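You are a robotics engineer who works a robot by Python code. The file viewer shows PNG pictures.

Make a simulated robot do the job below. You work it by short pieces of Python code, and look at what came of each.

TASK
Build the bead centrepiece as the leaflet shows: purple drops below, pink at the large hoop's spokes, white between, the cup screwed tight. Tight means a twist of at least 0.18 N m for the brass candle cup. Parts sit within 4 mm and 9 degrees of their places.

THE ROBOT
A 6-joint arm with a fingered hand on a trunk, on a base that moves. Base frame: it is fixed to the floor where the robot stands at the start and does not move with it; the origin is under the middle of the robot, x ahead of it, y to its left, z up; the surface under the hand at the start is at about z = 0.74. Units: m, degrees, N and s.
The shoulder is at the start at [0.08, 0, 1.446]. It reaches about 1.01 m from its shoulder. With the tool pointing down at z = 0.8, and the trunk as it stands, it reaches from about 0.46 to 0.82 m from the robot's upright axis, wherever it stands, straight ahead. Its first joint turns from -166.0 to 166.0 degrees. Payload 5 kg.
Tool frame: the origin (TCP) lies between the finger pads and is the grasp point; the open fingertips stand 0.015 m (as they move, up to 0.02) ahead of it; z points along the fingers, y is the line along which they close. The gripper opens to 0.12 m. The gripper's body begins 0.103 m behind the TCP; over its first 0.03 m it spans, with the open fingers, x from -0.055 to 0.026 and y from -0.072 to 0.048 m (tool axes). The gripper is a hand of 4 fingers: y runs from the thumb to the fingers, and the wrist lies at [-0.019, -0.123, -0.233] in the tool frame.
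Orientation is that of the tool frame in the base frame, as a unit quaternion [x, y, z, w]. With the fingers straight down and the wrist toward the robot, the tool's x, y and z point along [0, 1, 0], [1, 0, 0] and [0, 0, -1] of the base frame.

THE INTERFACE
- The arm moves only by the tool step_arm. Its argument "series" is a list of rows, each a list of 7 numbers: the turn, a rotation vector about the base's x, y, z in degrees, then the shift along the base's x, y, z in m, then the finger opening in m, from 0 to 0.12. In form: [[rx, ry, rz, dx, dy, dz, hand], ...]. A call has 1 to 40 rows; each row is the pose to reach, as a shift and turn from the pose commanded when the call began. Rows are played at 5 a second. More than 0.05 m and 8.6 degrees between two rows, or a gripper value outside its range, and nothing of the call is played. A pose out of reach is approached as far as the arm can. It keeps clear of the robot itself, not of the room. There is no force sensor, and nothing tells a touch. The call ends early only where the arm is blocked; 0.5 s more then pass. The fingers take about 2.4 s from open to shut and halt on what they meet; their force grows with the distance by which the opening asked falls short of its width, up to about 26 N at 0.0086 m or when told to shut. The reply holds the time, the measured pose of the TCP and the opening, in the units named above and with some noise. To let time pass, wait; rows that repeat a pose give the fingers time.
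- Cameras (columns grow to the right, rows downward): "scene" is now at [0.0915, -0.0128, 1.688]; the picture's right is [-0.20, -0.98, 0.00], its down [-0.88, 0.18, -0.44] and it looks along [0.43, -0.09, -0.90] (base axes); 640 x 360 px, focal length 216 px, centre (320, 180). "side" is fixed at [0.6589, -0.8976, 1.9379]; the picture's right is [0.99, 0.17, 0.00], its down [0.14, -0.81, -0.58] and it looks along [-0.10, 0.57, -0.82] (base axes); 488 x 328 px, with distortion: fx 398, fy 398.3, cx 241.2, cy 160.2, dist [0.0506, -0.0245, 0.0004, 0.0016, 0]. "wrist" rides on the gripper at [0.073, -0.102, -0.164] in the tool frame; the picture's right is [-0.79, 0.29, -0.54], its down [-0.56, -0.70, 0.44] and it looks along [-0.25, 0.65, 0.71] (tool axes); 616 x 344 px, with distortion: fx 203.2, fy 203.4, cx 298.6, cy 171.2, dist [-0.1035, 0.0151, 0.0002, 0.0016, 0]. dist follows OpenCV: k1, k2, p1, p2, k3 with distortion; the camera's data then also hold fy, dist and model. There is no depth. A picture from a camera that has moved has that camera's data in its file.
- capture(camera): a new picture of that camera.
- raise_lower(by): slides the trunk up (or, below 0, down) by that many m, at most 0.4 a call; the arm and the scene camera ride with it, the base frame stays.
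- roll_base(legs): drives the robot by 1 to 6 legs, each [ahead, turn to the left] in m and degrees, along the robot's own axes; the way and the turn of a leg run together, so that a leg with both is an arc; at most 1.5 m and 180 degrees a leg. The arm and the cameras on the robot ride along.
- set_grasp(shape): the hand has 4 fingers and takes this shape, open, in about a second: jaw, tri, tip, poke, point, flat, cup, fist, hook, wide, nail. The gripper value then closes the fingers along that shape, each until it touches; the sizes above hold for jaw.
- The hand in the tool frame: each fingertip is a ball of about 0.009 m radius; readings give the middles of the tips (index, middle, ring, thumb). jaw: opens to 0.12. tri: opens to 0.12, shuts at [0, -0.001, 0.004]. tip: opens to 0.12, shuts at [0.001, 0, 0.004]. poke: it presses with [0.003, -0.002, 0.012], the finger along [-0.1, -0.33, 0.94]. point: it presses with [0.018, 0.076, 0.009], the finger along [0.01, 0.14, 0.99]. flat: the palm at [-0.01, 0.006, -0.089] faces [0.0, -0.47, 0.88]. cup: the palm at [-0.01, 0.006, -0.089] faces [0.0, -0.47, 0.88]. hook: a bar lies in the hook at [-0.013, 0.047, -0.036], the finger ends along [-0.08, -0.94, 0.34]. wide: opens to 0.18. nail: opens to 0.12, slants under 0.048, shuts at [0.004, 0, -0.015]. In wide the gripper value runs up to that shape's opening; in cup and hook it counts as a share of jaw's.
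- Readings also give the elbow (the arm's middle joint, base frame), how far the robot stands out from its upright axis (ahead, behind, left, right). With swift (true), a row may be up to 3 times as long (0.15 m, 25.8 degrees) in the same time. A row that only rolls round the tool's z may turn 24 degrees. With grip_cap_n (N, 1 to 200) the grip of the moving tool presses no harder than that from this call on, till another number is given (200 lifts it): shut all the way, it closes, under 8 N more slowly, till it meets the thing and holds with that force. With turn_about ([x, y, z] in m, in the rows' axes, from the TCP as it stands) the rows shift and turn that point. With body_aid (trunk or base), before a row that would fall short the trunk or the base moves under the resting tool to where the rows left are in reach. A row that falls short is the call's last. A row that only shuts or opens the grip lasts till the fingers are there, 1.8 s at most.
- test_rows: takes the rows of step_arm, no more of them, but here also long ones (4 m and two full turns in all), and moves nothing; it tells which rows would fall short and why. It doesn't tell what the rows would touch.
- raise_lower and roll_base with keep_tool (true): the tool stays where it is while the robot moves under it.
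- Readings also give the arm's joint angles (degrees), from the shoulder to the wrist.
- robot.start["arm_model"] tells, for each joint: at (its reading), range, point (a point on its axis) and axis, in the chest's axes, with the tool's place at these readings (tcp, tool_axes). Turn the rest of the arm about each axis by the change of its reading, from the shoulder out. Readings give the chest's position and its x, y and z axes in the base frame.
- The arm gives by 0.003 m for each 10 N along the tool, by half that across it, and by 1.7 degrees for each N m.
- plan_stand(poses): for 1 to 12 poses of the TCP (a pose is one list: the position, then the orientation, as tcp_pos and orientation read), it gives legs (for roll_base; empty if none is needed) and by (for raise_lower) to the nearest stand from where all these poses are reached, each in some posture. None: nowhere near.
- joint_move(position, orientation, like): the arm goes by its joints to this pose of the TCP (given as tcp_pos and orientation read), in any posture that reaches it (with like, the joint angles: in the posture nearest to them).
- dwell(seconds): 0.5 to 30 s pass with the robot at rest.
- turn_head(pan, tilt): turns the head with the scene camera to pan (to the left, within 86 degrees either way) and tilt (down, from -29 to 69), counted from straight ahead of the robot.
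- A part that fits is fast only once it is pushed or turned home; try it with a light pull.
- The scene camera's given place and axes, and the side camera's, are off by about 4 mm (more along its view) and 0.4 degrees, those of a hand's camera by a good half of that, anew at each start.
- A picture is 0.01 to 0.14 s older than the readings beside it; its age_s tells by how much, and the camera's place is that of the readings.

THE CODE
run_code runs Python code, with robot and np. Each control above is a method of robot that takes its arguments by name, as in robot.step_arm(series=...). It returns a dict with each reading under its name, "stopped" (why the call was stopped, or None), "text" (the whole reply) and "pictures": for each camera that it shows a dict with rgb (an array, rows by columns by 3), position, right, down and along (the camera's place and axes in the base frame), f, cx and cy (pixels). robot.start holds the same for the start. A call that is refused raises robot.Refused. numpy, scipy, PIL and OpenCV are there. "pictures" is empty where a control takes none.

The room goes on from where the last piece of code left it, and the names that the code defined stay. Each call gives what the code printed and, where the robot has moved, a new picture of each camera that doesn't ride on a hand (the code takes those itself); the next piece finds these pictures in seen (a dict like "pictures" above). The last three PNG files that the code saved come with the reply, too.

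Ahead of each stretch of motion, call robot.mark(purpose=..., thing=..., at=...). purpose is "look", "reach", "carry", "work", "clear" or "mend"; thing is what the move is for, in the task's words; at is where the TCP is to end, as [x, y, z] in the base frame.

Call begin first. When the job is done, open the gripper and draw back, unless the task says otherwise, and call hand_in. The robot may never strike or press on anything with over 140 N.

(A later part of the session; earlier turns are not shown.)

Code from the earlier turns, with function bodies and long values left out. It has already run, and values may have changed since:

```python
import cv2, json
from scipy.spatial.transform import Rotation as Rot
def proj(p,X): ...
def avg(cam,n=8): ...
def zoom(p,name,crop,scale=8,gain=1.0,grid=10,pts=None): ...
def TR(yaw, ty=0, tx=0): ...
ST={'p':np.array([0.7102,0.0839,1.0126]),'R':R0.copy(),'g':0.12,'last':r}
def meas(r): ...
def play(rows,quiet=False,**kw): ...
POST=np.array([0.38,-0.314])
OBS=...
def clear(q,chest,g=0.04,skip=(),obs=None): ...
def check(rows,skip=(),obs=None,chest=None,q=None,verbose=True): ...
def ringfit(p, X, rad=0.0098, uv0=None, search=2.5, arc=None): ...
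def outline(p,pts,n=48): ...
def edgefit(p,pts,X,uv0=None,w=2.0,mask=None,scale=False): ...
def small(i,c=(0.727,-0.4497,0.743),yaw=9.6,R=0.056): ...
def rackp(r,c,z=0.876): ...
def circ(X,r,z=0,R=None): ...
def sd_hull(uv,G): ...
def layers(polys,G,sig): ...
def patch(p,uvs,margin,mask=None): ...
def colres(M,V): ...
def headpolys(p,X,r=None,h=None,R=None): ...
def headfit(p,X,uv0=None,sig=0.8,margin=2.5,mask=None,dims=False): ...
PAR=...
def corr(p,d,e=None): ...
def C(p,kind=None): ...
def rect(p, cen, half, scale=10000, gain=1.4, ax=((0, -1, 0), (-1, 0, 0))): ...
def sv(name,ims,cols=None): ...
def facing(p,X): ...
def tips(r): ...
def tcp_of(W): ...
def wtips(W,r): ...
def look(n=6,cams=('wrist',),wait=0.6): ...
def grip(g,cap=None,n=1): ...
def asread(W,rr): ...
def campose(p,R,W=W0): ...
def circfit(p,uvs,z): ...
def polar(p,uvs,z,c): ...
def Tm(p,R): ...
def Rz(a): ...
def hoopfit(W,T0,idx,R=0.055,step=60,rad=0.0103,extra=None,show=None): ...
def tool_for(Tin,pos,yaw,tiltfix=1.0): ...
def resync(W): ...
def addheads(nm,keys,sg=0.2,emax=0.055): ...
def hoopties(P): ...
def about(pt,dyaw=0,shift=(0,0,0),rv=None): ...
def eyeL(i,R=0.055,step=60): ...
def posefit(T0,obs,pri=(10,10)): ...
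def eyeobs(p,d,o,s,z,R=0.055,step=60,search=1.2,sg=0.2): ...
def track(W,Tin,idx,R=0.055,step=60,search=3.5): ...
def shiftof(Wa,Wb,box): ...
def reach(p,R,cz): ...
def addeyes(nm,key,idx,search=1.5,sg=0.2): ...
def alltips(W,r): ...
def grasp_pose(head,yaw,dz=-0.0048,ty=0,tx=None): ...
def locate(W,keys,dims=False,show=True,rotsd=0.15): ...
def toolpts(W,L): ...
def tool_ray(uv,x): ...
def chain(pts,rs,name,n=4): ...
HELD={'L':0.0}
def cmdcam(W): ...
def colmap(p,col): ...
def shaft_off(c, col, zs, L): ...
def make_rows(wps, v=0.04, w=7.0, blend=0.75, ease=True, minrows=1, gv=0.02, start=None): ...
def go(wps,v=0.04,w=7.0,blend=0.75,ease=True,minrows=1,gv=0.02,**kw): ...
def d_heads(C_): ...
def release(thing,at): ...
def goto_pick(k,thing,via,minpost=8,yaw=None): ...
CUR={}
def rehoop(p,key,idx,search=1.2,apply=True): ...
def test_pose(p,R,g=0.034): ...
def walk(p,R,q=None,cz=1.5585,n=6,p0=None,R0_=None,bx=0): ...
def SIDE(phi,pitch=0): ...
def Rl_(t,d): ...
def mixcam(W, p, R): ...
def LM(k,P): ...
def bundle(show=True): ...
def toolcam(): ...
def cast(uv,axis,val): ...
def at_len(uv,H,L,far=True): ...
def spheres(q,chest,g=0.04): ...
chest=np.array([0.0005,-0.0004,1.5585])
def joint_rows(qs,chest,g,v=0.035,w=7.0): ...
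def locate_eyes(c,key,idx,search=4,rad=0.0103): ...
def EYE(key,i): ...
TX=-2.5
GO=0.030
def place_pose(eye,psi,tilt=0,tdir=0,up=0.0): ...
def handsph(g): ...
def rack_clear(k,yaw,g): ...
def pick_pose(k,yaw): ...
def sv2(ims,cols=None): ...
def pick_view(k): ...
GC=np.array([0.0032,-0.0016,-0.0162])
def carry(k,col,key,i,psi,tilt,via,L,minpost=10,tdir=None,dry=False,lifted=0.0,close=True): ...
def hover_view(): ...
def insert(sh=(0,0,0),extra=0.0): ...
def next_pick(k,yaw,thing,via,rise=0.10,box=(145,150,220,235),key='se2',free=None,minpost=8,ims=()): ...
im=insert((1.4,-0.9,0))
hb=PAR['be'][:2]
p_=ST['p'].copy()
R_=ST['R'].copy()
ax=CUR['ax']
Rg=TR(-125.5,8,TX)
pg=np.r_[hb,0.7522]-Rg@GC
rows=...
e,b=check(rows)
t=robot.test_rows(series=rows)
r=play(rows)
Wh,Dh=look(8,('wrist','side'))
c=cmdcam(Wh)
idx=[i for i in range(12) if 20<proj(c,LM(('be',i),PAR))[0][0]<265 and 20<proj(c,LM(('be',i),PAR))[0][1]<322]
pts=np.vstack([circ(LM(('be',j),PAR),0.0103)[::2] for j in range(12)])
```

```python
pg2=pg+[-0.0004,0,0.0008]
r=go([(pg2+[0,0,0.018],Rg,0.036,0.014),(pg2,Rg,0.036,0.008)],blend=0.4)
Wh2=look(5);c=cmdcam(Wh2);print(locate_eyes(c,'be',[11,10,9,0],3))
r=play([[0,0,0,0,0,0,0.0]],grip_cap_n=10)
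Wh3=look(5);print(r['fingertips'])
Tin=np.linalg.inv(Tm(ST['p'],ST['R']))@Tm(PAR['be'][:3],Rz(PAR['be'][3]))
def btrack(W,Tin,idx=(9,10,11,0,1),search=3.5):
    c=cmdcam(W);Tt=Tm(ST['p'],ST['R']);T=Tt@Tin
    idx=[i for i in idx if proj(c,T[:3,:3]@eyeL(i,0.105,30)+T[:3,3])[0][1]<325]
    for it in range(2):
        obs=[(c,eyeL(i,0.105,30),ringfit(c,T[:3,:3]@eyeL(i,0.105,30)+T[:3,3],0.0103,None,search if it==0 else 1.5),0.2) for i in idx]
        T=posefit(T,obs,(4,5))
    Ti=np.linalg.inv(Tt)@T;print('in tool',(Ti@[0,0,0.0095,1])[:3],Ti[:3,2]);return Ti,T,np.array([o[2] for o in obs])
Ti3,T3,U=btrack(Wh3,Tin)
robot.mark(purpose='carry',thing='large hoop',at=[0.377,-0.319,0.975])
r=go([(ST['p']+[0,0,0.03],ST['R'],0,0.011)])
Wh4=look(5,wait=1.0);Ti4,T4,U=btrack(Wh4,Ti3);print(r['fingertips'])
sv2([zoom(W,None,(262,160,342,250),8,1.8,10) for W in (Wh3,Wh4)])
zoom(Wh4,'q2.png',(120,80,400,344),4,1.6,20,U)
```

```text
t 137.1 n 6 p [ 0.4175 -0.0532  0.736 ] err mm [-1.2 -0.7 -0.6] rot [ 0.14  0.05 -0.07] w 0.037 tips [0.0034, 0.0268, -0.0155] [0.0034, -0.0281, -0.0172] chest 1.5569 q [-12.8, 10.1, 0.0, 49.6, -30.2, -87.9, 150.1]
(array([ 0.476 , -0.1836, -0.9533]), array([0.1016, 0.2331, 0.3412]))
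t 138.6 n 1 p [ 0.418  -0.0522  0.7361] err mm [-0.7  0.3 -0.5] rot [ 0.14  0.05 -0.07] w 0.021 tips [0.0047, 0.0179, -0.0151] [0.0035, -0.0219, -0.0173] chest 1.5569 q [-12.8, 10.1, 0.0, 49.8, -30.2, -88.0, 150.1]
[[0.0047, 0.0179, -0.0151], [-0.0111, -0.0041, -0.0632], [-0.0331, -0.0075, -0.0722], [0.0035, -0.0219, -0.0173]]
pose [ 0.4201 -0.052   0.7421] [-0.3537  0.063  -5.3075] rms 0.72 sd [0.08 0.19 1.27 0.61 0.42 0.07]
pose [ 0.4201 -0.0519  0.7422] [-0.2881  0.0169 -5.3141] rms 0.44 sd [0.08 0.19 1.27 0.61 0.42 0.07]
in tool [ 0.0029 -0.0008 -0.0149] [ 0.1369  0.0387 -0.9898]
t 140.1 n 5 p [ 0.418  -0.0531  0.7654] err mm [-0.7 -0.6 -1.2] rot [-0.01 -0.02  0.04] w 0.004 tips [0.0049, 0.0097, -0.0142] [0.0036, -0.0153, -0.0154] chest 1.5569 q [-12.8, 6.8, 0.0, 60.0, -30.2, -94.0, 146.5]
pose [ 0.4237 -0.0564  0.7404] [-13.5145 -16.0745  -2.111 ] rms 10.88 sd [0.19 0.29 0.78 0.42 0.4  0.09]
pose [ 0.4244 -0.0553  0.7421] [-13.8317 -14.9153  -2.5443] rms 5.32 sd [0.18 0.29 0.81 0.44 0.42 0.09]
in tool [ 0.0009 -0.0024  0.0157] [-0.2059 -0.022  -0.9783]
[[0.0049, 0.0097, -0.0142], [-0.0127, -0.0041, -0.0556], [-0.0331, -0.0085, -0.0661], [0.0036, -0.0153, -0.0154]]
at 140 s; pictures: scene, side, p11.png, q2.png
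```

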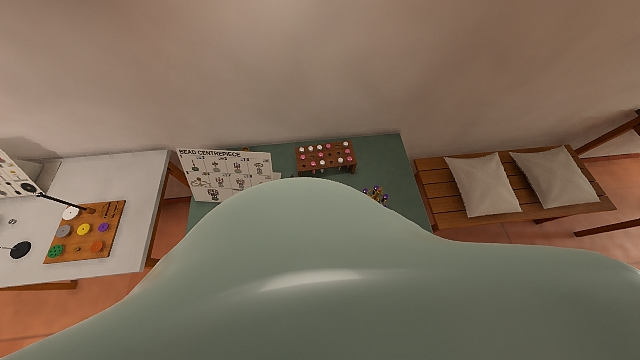

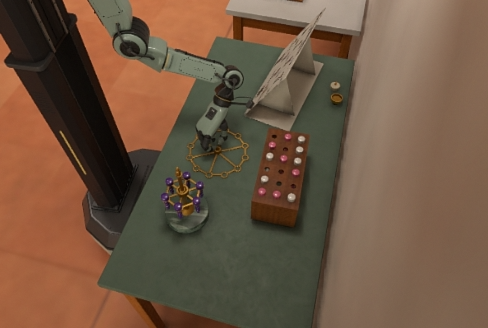

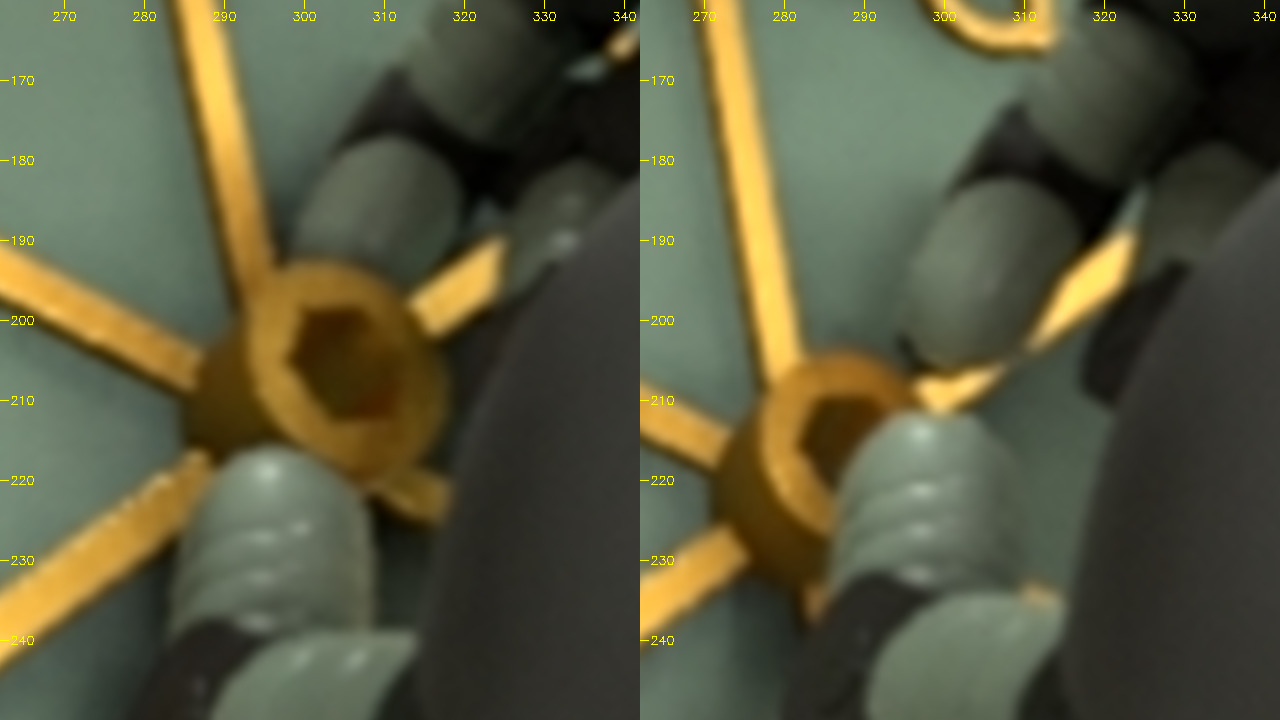

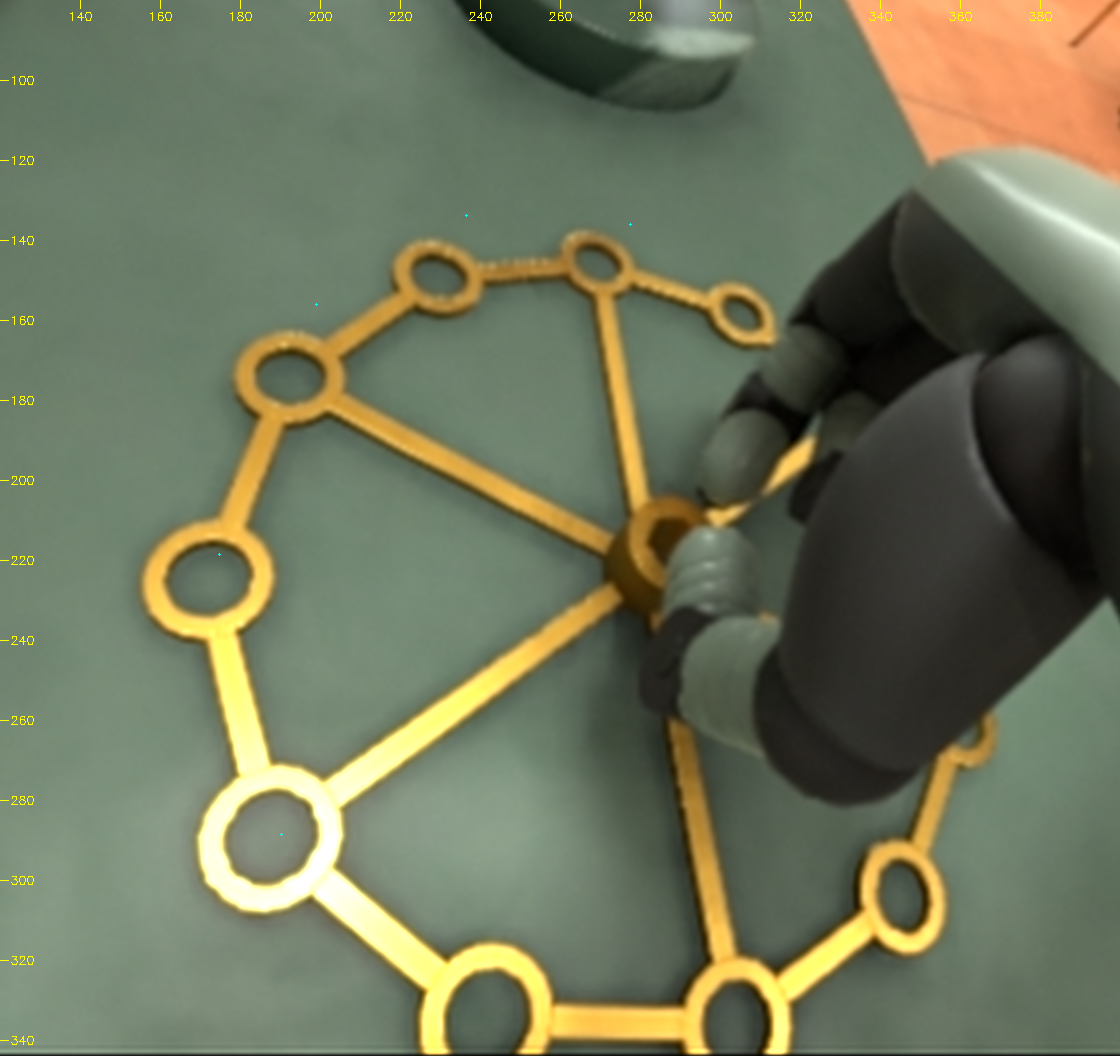

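```python
c=cmdcam(Wh4)
ob=eyeobs(c if False else campose(ST['p'],ST['R'],Wh4),{9:(598,263),10:(438,276),11:(290,378),0:(208,580),1:(270,838),4:(903,897)},(120,80),4,0.7428,0.105,30,1.5)
Tb=posefit(Tm(PAR['be'][:3],Rz(PAR['be'][3])),ob)
D=avg('side',8);PAR['be_old']=PAR['be'].copy();be_old=PAR.pop('be_old')
PAR['be']=np.r_[Tb[:2,3],0.7428,Rot.from_matrix(Tb[:3,:3]).as_euler('xyz',degrees=True)[2],0.105]
rehoop(D,'be',(0,1,7,8,9,10,11),1.0,apply=False);print(PAR['be']-be_old)
hb=PAR['be'][:2].copy()
psi=PAR['be'][3]-90
GT=np.array([0.0003,0.0012,0.0045]);Rg=TR(psi,0,1.0)
pg=np.r_[hb,0.755]-Rg@GT;print(pg,psi)
robot.mark(purpose='mend',thing='large hoop',at=np.round(pg,4).tolist())
rows=make_rows([(pg+[0,0,0.04],Rg,0.02)],start=0);check(rows)
r=play(rows)
r=robot.set_grasp(shape='tri');ST['last']=r;ST['g']=0.12
r=go([(pg+[0,0,0.024],Rg,0.04)],v=0.01,gv=0.016)
Wh5=look(6);c=cmdcam(Wh5);print(r['fingertips'],locate_eyes(c,'be',[10,11,0,1],3))
tp_=[ST['p']+ST['R']@np.array(t) for t in r['fingertips']]
zoom(Wh5,'q3.png',(150,100,400,344),4,1.6,20,proj(c,np.vstack([circ(LM(('be',j),PAR),0.0103)[::2] for j in range(12)]+[circ(np.r_[hb,0.761],0.013)[::2],tp_])))
```

```text
pose [ 0.4238 -0.0539  0.7442] [-0.1232  0.2194 -5.1661] rms 0.59 sd [0.08 0.12 0.21 0.14 0.28 0.06]
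hoop moved [0.31 0.1  0.03] res [-0.11  0.11  0.    0.04  0.07  0.06 -0.09 -0.08  0.12  0.07 -0.   -0.1  -0.02 -0.1 ]
[ 0.0027 -0.0027 -0.      0.2919  0.0001]
[ 0.4236 -0.0528  0.7595] -95.1661244859789
rows 7 ik 0.0 {'post': (201, 'index', 3), 'rack': (85, 'cam', 0), 'wall': (318, 'cam', 0), 'leaflet': (84, 'cam', 2), 'table': (36, 'thumbtip', 0), 'heads': (148, 'index', 5), 'hoop1': (143, 'index', 5), 'base': (151, 'index', 1)} qmin [-13.  -3.  62. -34. -94. 111.] qmax [-12.   6.  80. -31. -89. 144.]
t 142.0 n 7 p [ 0.4216 -0.0535  0.7991] err mm [-2.  -0.7 -0.4] rot [0.15 0.04 0.01] w 0.0187 tips [0.0048, 0.019, -0.0146] [0.0027, -0.0198, -0.0167] chest 1.5569 q [-11.3, -2.9, 0.0, 79.8, -34.3, -88.8, 111.0]
t 144.8 n 7 p [ 0.4233 -0.0531  0.7834] err mm [-0.3 -0.3 -0.1] rot [0.15 0.04 0.01] w 0.0442 tips [0.0112, 0.0284, 0.0044] [-0.0001, -0.0319, 0.0032] chest 1.5569 q [-11.4, -1.8, 0.0, 75.9, -34.3, -86.5, 112.5]
[[0.0112, 0.0284, 0.0044], [-0.0125, 0.0313, 0.0052], [-0.0331, -0.0085, -0.0661], [-0.0001, -0.0319, 0.0032]] (array([ 0.7316,  0.6003, -0.6827]), array([0.1076, 0.2426, 0.4638]))
at 145 s; pictures: scene, side, q3.png
```

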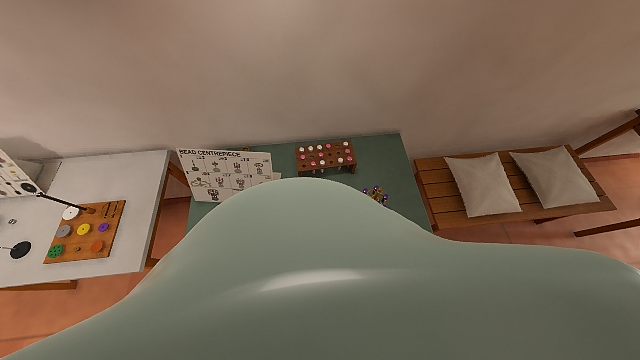

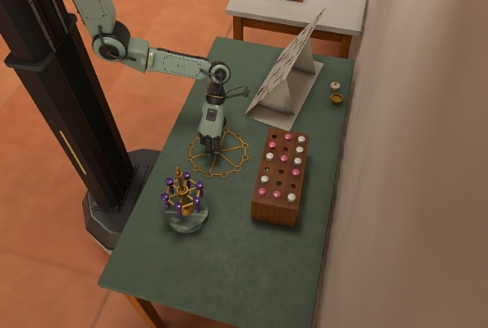

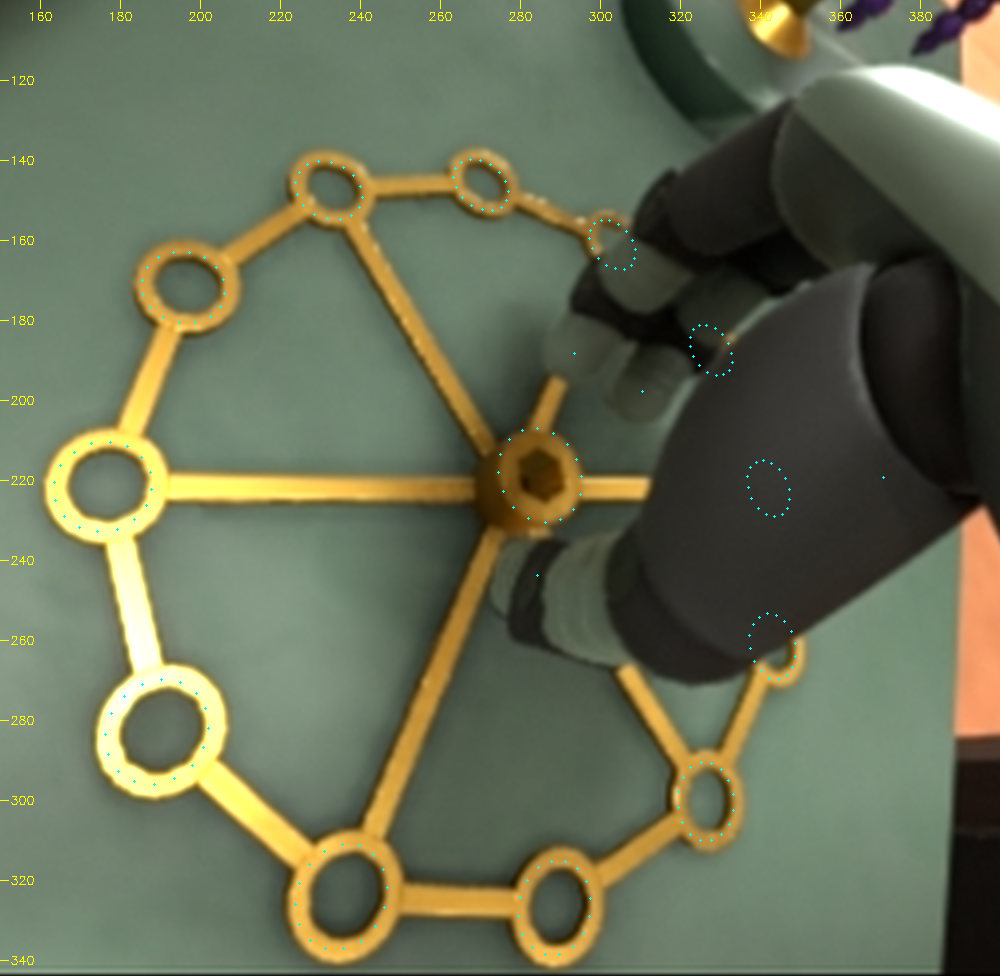

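```python
import inspect
print(OBS.keys() if hasattr(OBS,'keys') else OBS)
print(PAR)
W=look(4);D=avg('side',6);S=avg('scene',3)
sv2([zoom(W,None,(230,130,370,270),5,1.7,10)])
sv2([zoom(D,None,(90,60,330,300),4,1.3,20)])
sv2([zoom(S,None,(0,0,640,360),2,1.3,40)])
```

```text
dict_keys(['post', 'rack', 'wall', 'leaflet', 'table', 'heads', 'hoop1', 'base'])
{'W': array([-0.8484, -1.4627, -0.7049, -0.1145,  0.296 , -0.0962]), 'S': array([ 0.547 ,  2.5931,  1.4107, -0.5614, -0.0876, -0.2371]), 'D': array([-2.1269,  2.1747,  4.4219, -0.2641,  0.1   , -0.1588]), 'rack': array([ 0.625 , -0.0392,  0.8719, -2.6109,  0.0461]), 'se': array([ 0.728 , -0.4566,  0.743 ,  9.8161,  0.055 ]), 'be': array([ 0.4238, -0.0539,  0.7428, -5.1661,  0.105 ]), 'post': array([ 0.3776, -0.3194]), 'c1': array([0.8746]), 'c2': array([0.9802]), 'tip': array([1.0117]), 'foot': array([0.7655]), 'cup': array([0.8435, 0.2705, 0.7674]), 'candle': array([0.8366, 0.3511, 0.7567]), 'corner': array([ 0.8015, -0.6511,  0.7384]), 'corner2': array([0.9169, 0.5371, 0.7391]), 'eS0': array([-0.0113, -0.0184, -0.0017,  0.0103, -0.0061, -0.0007]), 'eS3': array([ 0.0144,  0.033 ,  0.0043, -0.0159,  0.0053, -0.0016]), 'eW0': array([ 0.0865, -0.2829,  0.0338,  0.0313, -0.0161,  0.0111]), 'eW2': array([-0.6446,  0.2972, -0.4481, -0.0168, -0.0219,  0.0121]), 'eW3': array([ 0.3656, -0.903 ,  0.4283,  0.0314, -0.    , -0.0165]), 'eW4': array([-0.0288,  0.4325,  0.3301, -0.019 ,  0.0127,  0.0176]), 'eW7': array([ 0.3276,  0.6937, -0.0102,  0.0556, -0.0307,  0.0395]), 't5': array([ 0.4253, -0.346 ,  1.0239]), 't0': array([ 0.4257, -0.2911,  1.0243]), 't1': array([ 0.3784, -0.2632,  1.0252]), 't2': array([ 0.3306, -0.2903,  1.0257]), 'eW8': array([-0.8853,  0.5652,  0.1132, -0.0928,  0.0406, -0.0518]), 'se2': array([ 0.3774, -0.3193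,  0.879 , 31.2397,  0.055 ]), 'eW14': array([-0.3605, -0.4976, -0.4109,  0.0017,  0.026 , -0.038 ]), 'eW15': array([ 0.0047,  0.311 , -0.0622,  0.0091, -0.0252, -0.0114]), 'eW16': array([-0.0405, -0.004 ,  0.7321, -0.0171,  0.0002, -0.0218]), 'eW17': array([ 1.7831,  0.5086,  0.7297, -0.0099,  0.0366, -0.0058]), 'se3': array([ 0.3775, -0.3192,  0.879 , 29.3212,  0.055 ]), 'eW20': array([ 0.3708, -0.0328,  0.148 , -0.0077,  0.0288,  0.0047]), 'eW22': array([-0.7372, -0.0524, -0.1109,  0.0022, -0.0057,  0.0687]), 'eWm': array([-0.0655, -0.0168, -0.3013, -0.0102, -0.0054, -0.0013]), 'eWn': array([ 0.2659, -0.0203, -0.0665,  0.0066,  0.0086, -0.0166]), 'eWn2': array([-0.0726, -0.3107, -0.1247,  0.0218, -0.0124, -0.002 ])}
at 145 s; pictures: p12.png, p13.png, p14.png
```

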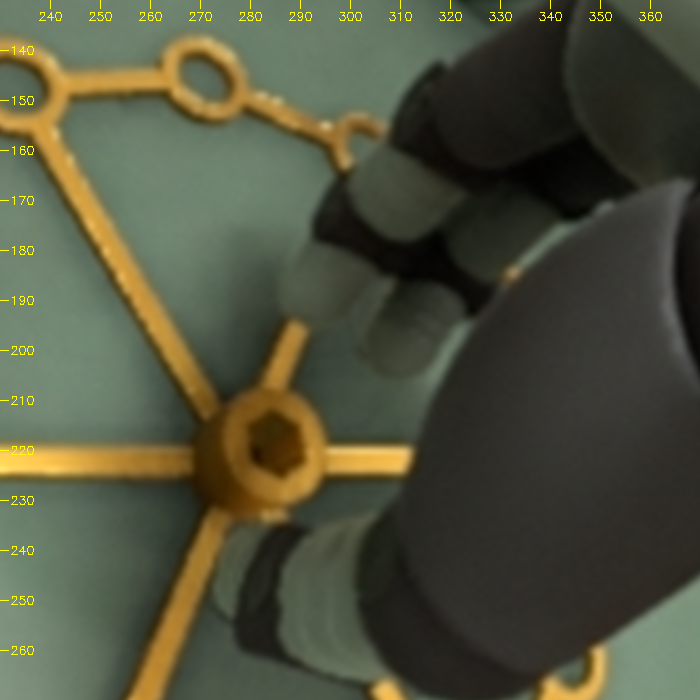

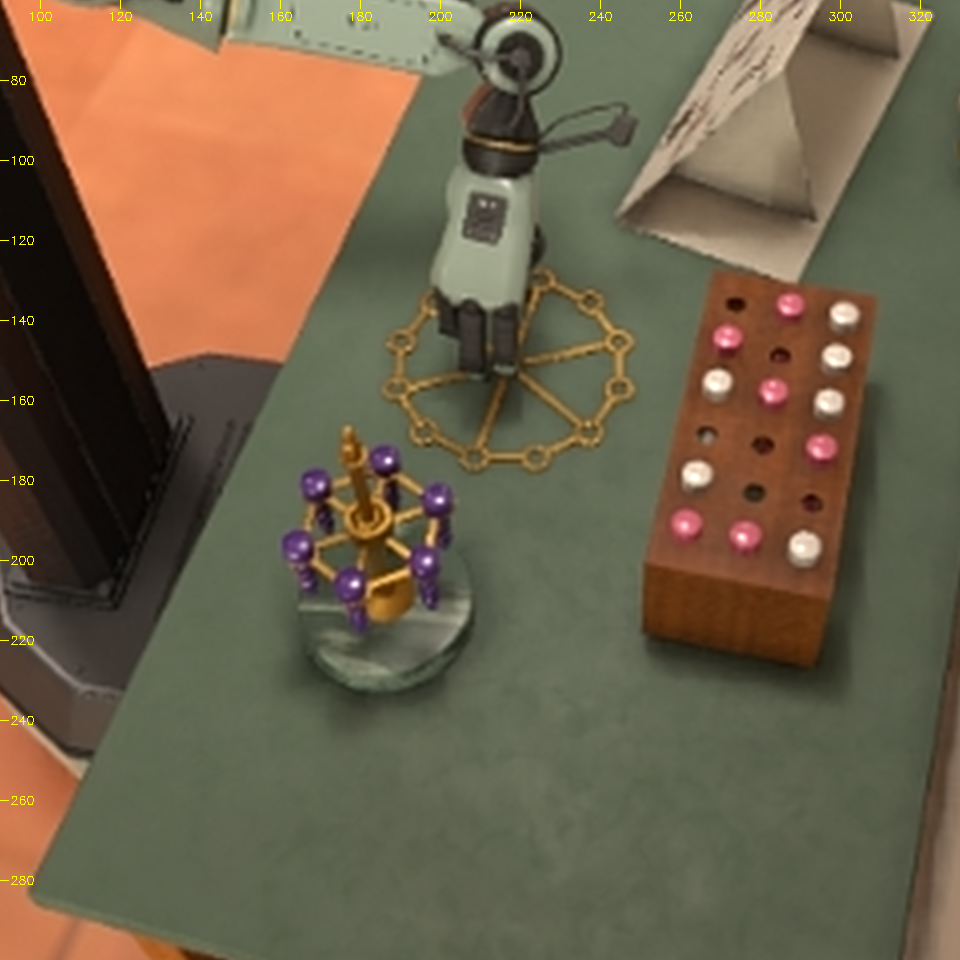

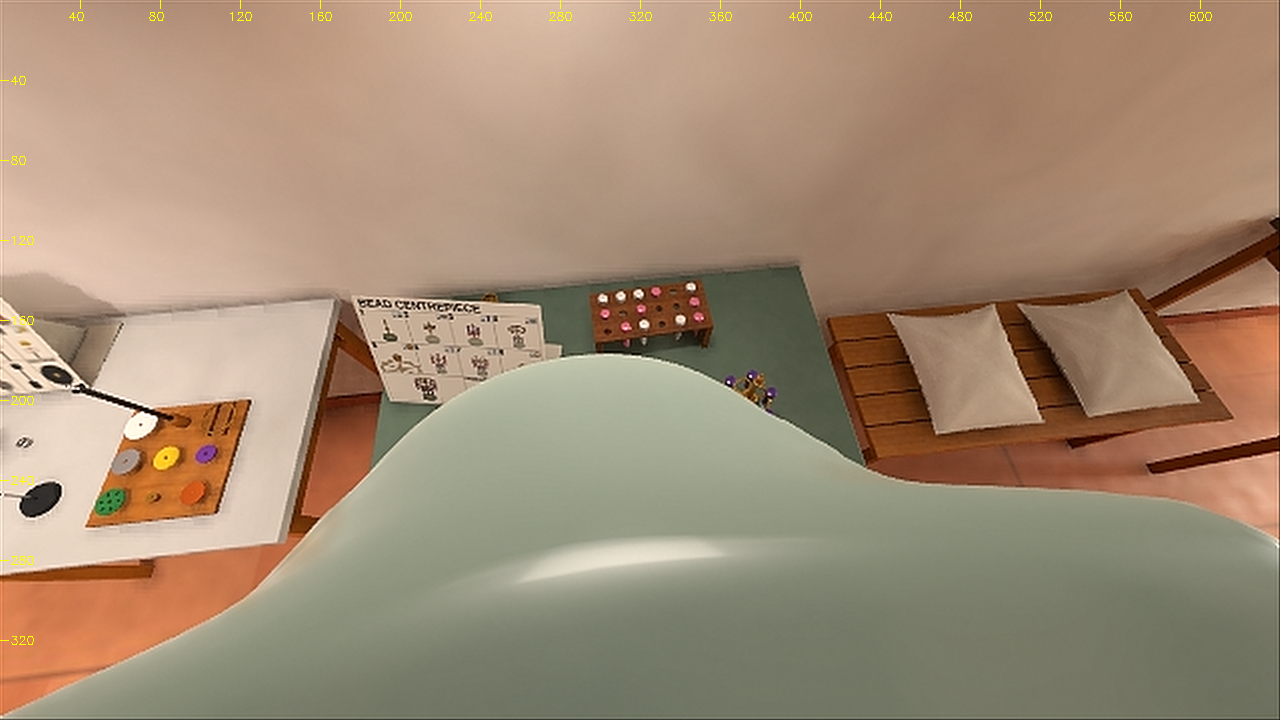

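```python
p1=pg+[-0.0007,-0.0005,0.0008]
robot.mark(purpose='mend',thing='large hoop',at=np.round(p1,4).tolist())
r=go([(p1,Rg,0.04,0.011)])
r=grip(0.0,cap=22)
print(r['fingertips'])
Wh6=look(4)
Tin0=np.linalg.inv(Tm(ST['p'],ST['R']))@Tm(PAR['be'][:3],Rz(PAR['be'][3]))
Tin,Tw,U=btrack(Wh6,Tin0,idx=(9,10,11,0,1,2))
ft=(np.array(r['fingertips'])-meas(r)[0])@meas(r)[1];print(ft.round(4))
sv2([zoom(Wh6,None,(230,130,370,270),5,1.7,10),zoom(Wh6,None,(130,100,400,344),3,1.5,20,U)])
```

```text
t 145.9 n 4 p [ 0.4219 -0.0528  0.7596] err mm [-1.   0.5 -0.7] rot [0.15 0.15 0.01] w 0.0417 tips [0.0112, 0.0284, 0.0044] [-0.0002, -0.03, 0.0026] chest 1.5569 q [-11.2, -0.5, 0.0, 70.1, -34.5, -82.8, 115.0]
t 148.0 n 1 p [ 0.422  -0.0537  0.7611] err mm [-0.9 -0.4  0.8] rot [-0.19  0.05 -0.11] w 0.0174 tips [0.0118, 0.0163, 0.0039] [0.001, -0.0139, 0.0013] chest 1.5569 q [-11.3, -0.5, 0.0, 70.2, -34.6, -83.0, 115.0]
[[0.0118, 0.0163, 0.0039], [-0.013, 0.0133, 0.0032], [-0.0328, -0.0085, -0.0714], [0.001, -0.0139, 0.0013]]
pose [ 0.4247 -0.0553  0.744 ] [ 0.6876 -0.0508 -5.6029] rms 3.52 sd [0.08 0.16 0.75 0.33 0.36 0.06]
pose [ 0.4247 -0.0553  0.7441] [ 0.6788 -0.0113 -5.5829] rms 3.41 sd [0.08 0.16 0.75 0.33 0.36 0.06]
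in tool [0.002  0.0021 0.0067] [-0.0003 -0.0056 -1.    ]
[[-0.4144 -0.0214  0.7578]
 [-0.4388 -0.0161  0.7585]
 [-0.4565  0.0084  0.8328]
 [-0.4224  0.0097  0.76  ]]
at 148 s; pictures: scene, side, p15.png
```

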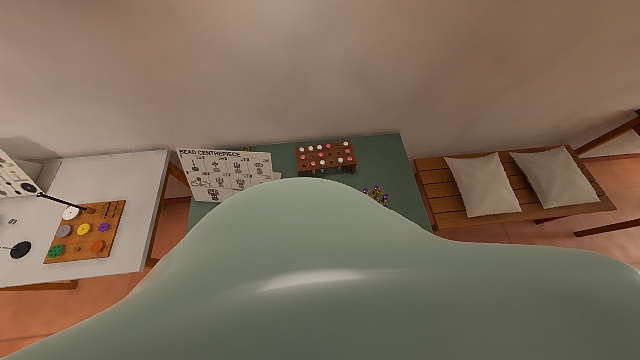

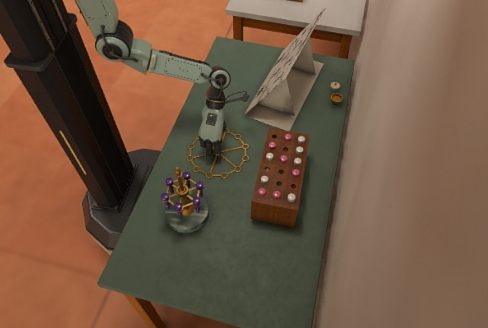

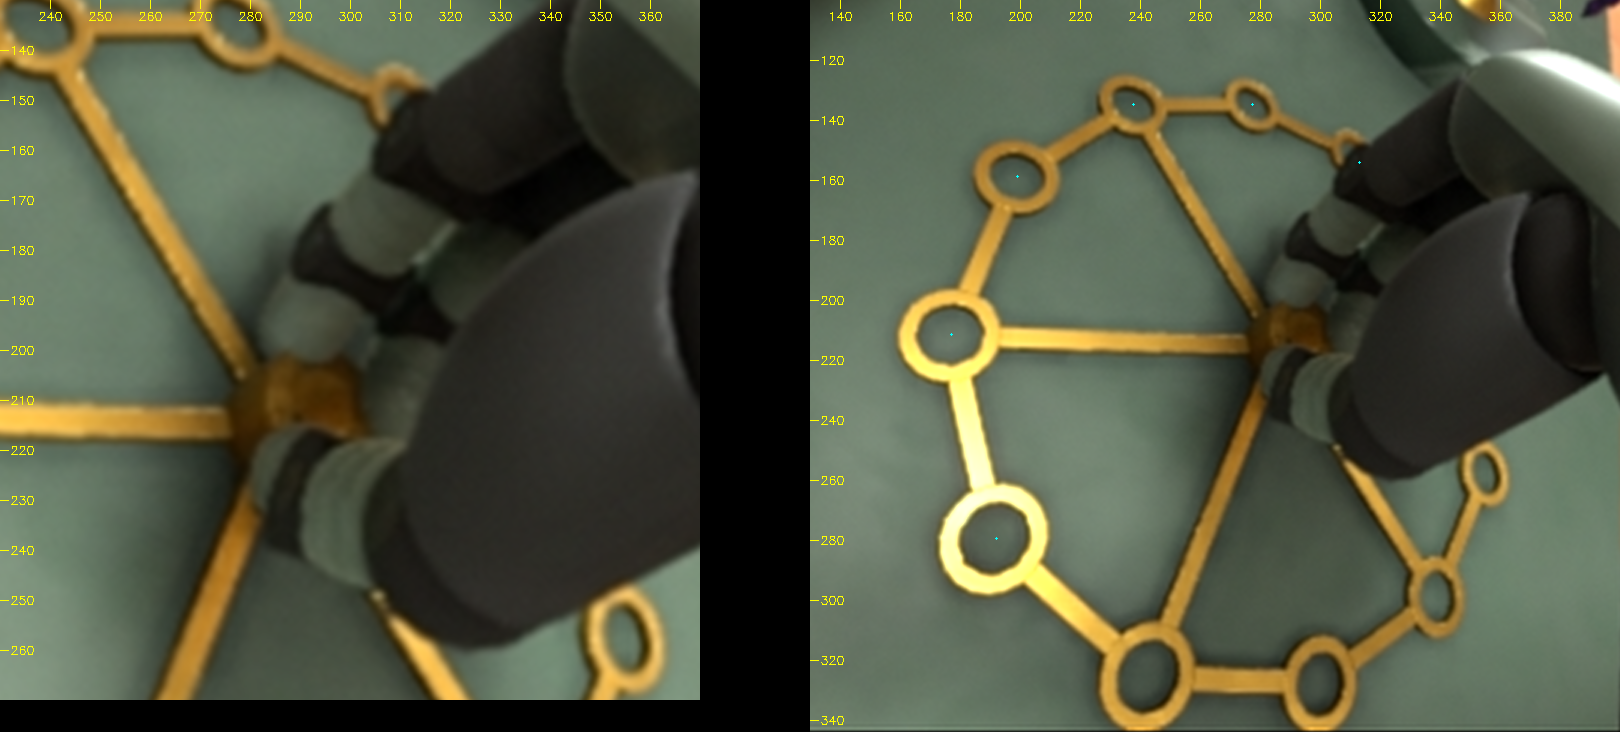

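```python
Tin,Tw,U=btrack(Wh6,Tin0,idx=(10,11,0,1,2))
F=[robot.capture(camera='wrist') for _ in range(12)]
print(np.mean([f['fingertips'] for f in F],0).round(4),np.mean([f['grip_width'] for f in F]))
robot.mark(purpose='carry',thing='large hoop',at=[0.3776,-0.3194,1.0])
r=go([(ST['p']+[0,0,0.012],ST['R'],0,0.006),(ST['p']+[0,0,0.035],ST['R'],0,0.012)])
Wh7=look(4)
Tin7,Tw,U=btrack(Wh7,Tin,idx=(10,11,0,1,2))
sv2([zoom(Wh7,None,(230,130,370,270),5,1.7,10),zoom(Wh7,None,(130,100,400,344),3,1.5,20,U)])
```

```text
pose [ 0.425  -0.0561  0.7443] [ 0.2793  0.4872 -5.1674] rms 0.2 sd [0.09 0.18 1.27 0.38 0.69 0.08]
pose [ 0.4251 -0.0562  0.7443] [ 0.2792  0.5498 -5.1725] rms 0.16 sd [0.09 0.18 1.28 0.38 0.7  0.08]
in tool [0.0025 0.0029 0.0065] [ 0.0096 -0.0126 -0.9999]
Traceback (most recent call last):
  File "code83", line 3, in <module>
    print(np.mean([f['fingertips'] for f in F],0).round(4),np.mean([f['grip_width'] for f in F]))
                   ~^^^^^^^^^^^^^^
KeyError: 'fingertips'
at 148 s; pictures: none, as the robot has not moved
```

```python
robot.mark(purpose='carry',thing='large hoop',at=[0.3776,-0.3194,1.0])
r=go([(ST['p']+[0,0,0.012],ST['R'],0,0.006),(ST['p']+[0,0,0.035],ST['R'],0,0.012)])
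print(r['fingertips'])
Wh7=look(4)
Tin7,Tw,U=btrack(Wh7,Tin,idx=(10,11,0,1,2))
sv2([zoom(Wh7,None,(230,130,370,270),5,1.7,10),zoom(Wh7,None,(130,100,400,344),3,1.5,20,U)])
```

```text
t 149.6 n 6 p [ 0.4219 -0.0534  0.7943] err mm [-1.  -0.1 -1. ] rot [0.15 0.04 0.01] w 0.0128 tips [0.0117, 0.0174, 0.0051] [0.002, -0.0113, 0.0015] chest 1.5577 q [-11.3, -2.6, 0.0, 78.7, -34.2, -88.2, 111.3]
[[0.0117, 0.0174, 0.0051], [-0.0121, 0.012, 0.0037], [-0.0326, -0.0044, -0.0765], [0.002, -0.0113, 0.0015]]
pose [ 0.4263 -0.0549  0.767 ] [-2.1425 -9.2638 -7.4399] rms 8.29 sd [0.15 0.21 1.04 0.32 0.64 0.09]
pose [ 0.4262 -0.0559  0.7648] [ -0.5652 -11.478   -7.9168] rms 1.32 sd [0.17 0.22 0.97 0.31 0.58 0.08]
in tool [0.0016 0.0025 0.0212] [-0.1983 -0.0365 -0.9795]
at 150 s; pictures: scene, side, p16.png
```

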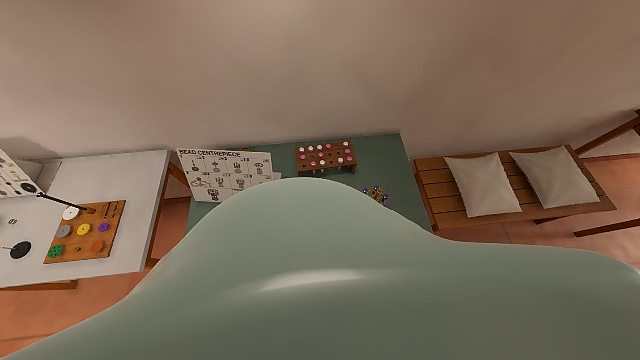

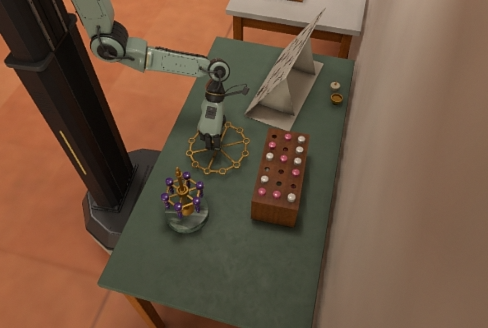

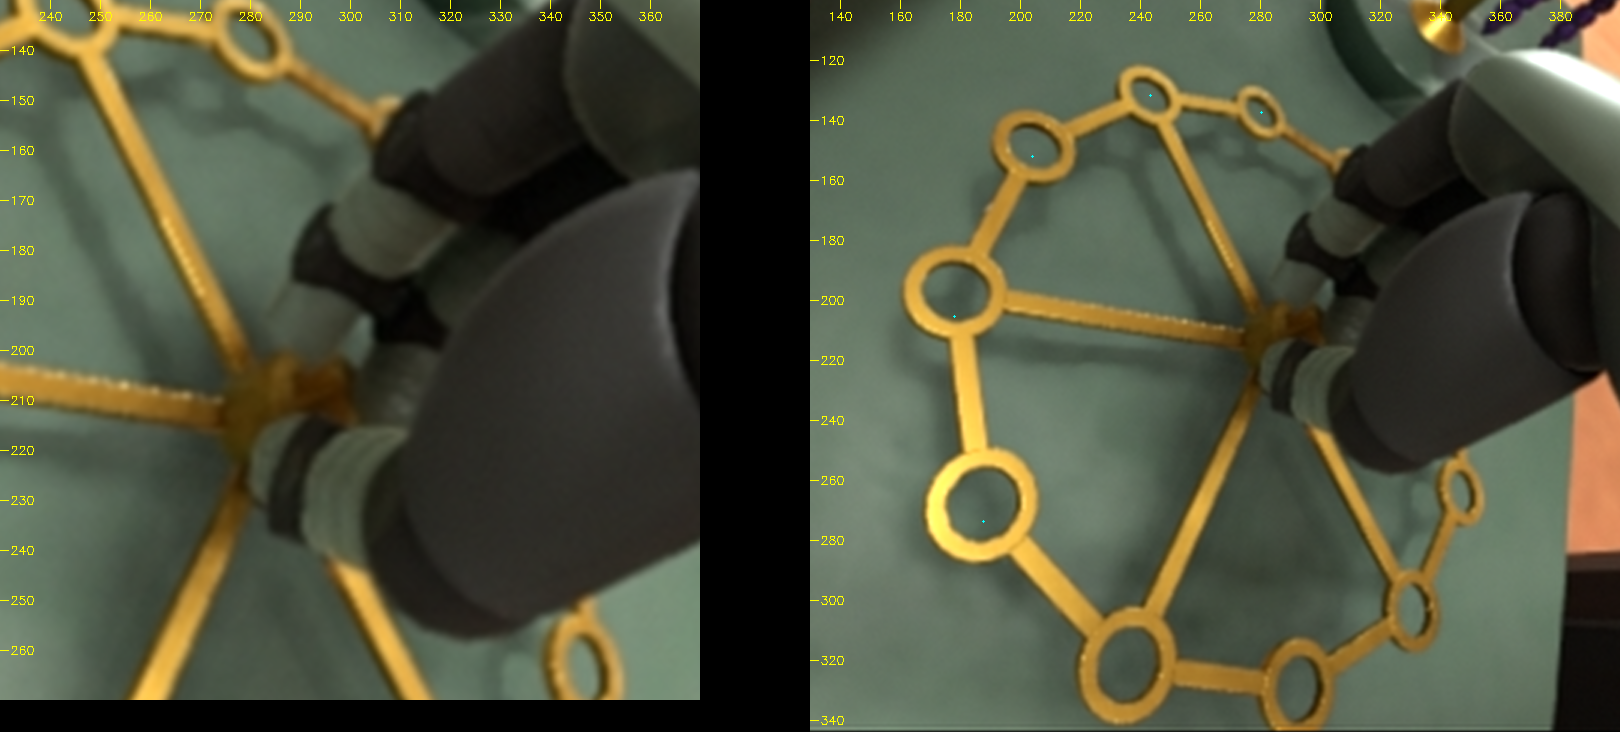

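```python
d={10:(1260,112),11:(1146,95),0:(1033,146),1:(954,291),2:(980,503),3:(1127,664),4:(1295,685),5:(1412,609),6:(1460,490)}
c=cmdcam(Wh7)
obs=[(c,eyeL(i,0.105,30),np.array([(u-810)/3+130,v/3+100]),0.5) for i,(u,v) in d.items()]
T=posefit(Tw,obs,(20,30))
Tt=Tm(ST['p'],ST['R']);Ti=np.linalg.inv(Tt)@T;print('in tool',(Ti@[0,0,0.0095,1])[:3],Ti[:3,2])
print([round((T@np.r_[eyeL(i,0.105,30),1])[2],4) for i in range(12)])
W=look(4);D=avg('side',6)
sv2([zoom(W,None,(260,170,330,250),10,2.4,10),zoom(D,None,(180,110,260,190),10,1.5,10)])
Tin8,T8,U=btrack(W,Ti,idx=(10,11,0,1,2,3,5))
```

```text
pose [ 0.4271 -0.0567  0.776 ] [ 4.4814 -4.756  -9.6051] rms 0.57 sd [0.2  0.18 0.38 0.3  0.27 0.11]
in tool [0.0036 0.0039 0.0098] [-0.0885  0.0542 -0.9946]
[np.float64(0.7847), np.float64(0.7877), np.float64(0.7875), np.float64(0.7842), np.float64(0.7788), np.float64(0.7726), np.float64(0.7673), np.float64(0.7644), np.float64(0.7646), np.float64(0.7679), np.float64(0.7733), np.float64(0.7795)]
pose [ 0.4266 -0.0566  0.7766] [ 4.4946 -4.6375 -9.7622] rms 0.23 sd [0.08 0.09 0.18 0.14 0.14 0.05]
pose [ 0.4265 -0.0566  0.7766] [ 4.4727 -4.6077 -9.7592] rms 0.24 sd [0.08 0.09 0.18 0.14 0.14 0.05]
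in tool [0.0031 0.0038 0.0092] [-0.0861  0.054  -0.9948]
at 150 s; pictures: p17.png
```

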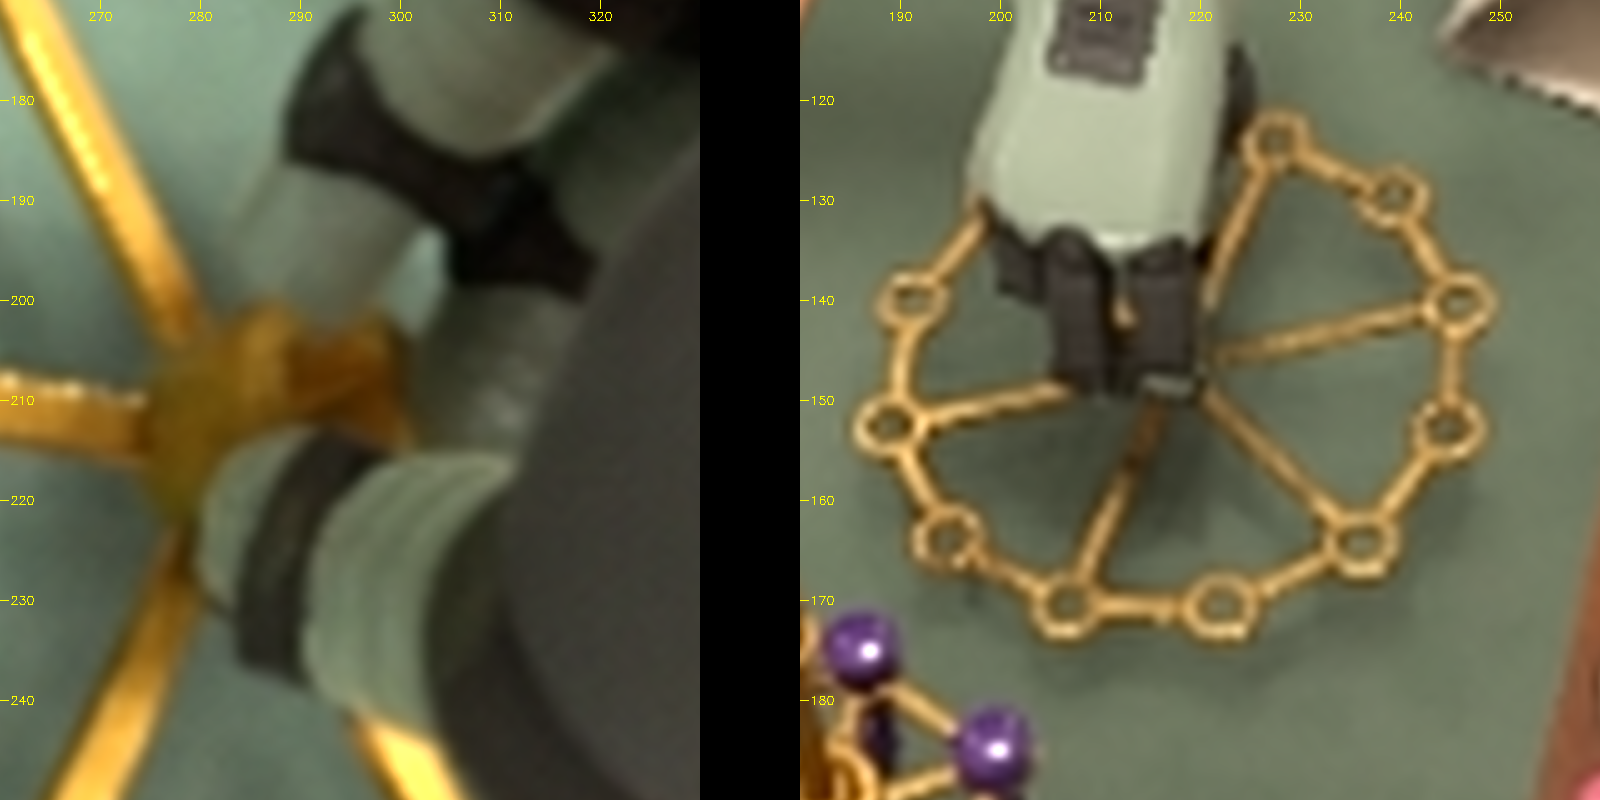

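```python
def hubpts(T,r=0.013):
    a=np.linspace(0,2*np.pi,40,endpoint=False);o=[]
    for z,rr in ((0.018,r),(-0.0017,r),(0.018,0.0072)):
        o.append((np.c_[rr*np.cos(a),rr*np.sin(a),0*a+z]@T[:3,:3].T)+T[:3,3])
    return np.vstack(o)
def ov(W,p,R,T,tips,crop=(260,170,330,250),sc=9):
    c=C(campose(p,R,W));im=zoom(W,None,crop,sc,2.2,10,proj(c,hubpts(T)))
    for t in tips:
        X=p+R@np.array(t);d=np.dot(X-c['position'],c['along']);u,v=proj(c,X)[0]
        cv2.circle(im,(int((u-crop[0])*sc),int((v-crop[1])*sc)),int(0.009*c['f']/d*sc),(255,0,0),1)
    return im
tipsA=[[0.0118, 0.0163, 0.0039], [-0.013, 0.0133, 0.0032],[0.001, -0.0139, 0.0013]]
tipsB=[[0.0117, 0.0174, 0.0051], [-0.0121, 0.012, 0.0037],[0.002, -0.0113, 0.0015]]
pA=ST['p']-[0,0,0.035]
sv2([ov(Wh5,pg+[0,0,0.024],Rg,Tm(PAR['be'][:3]+[-0.0007,-0.0006,0.0007],Rz(PAR['be'][3])),[[0.0112, 0.0284, 0.0044],[-0.012,0.0284,0.004],[-0.0002, -0.03, 0.0026]],(255,175,325,255),7),ov(Wh6,pA,Rg,Tm(pA,Rg)@Tin,tipsA,sc=7),ov(W,ST['p'],ST['R'],T8,tipsB,sc=7)])
```

```text
at 150 s; pictures: p18.png
```

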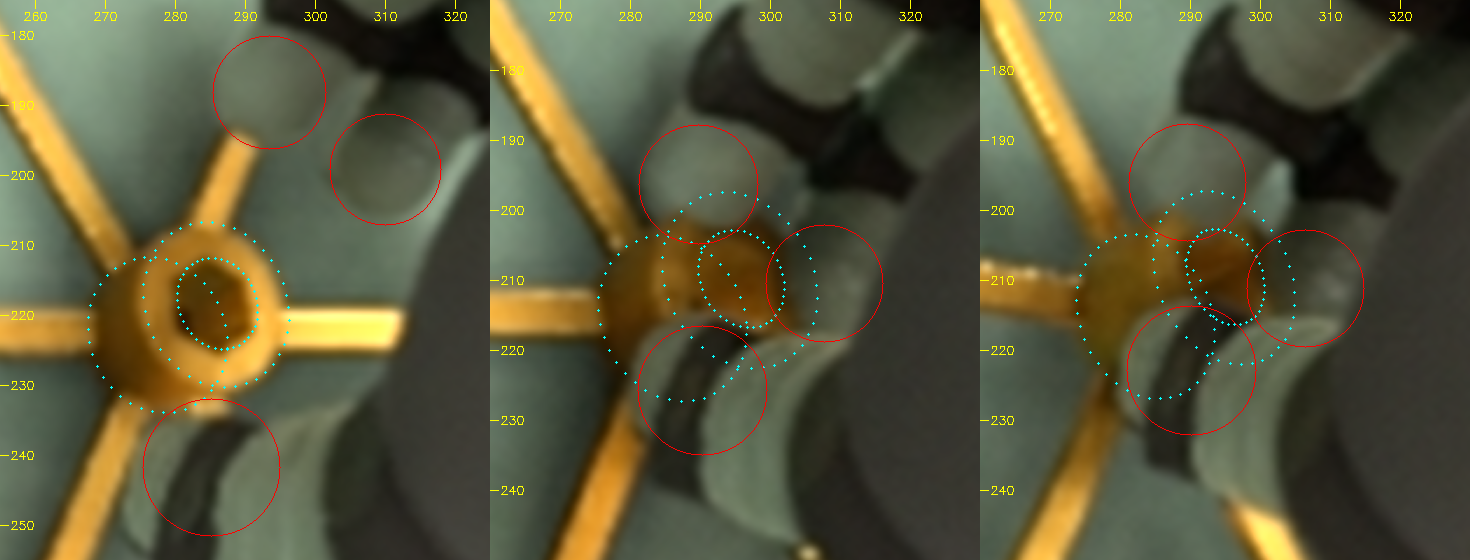

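```python
r0=robot.capture(camera='wrist');print({k:v for k,v in r0.items() if k not in ('pictures',)})
r=robot.dwell(seconds=1.0);print(r['time_s'],r['grip_width'],r['fingertips'])
W=look(4,wait=0.0)
Tin9,T9,U=btrack(W,Tin8,idx=(10,11,0,1,2,3,5))
r0=robot.capture(camera='wrist');print(r0.get('time_s'))
```

```text
{'stopped': None, 'text': 'taken', 'taken': ''}
150.6 0.0128 [[0.0117, 0.0174, 0.0051], [-0.0121, 0.012, 0.0037], [-0.0326, -0.0044, -0.0765], [0.002, -0.0113, 0.0015]]
pose [ 0.4265 -0.0566  0.7767] [ 4.5261 -4.6345 -9.775 ] rms 0.39 sd [0.08 0.09 0.18 0.13 0.14 0.05]
pose [ 0.4265 -0.0566  0.7767] [ 4.5024 -4.6286 -9.7727] rms 0.38 sd [0.08 0.09 0.18 0.14 0.14 0.05]
in tool [0.0031 0.0038 0.0091] [-0.0865  0.0544 -0.9948]
None
at 151 s; pictures: scene, side
```

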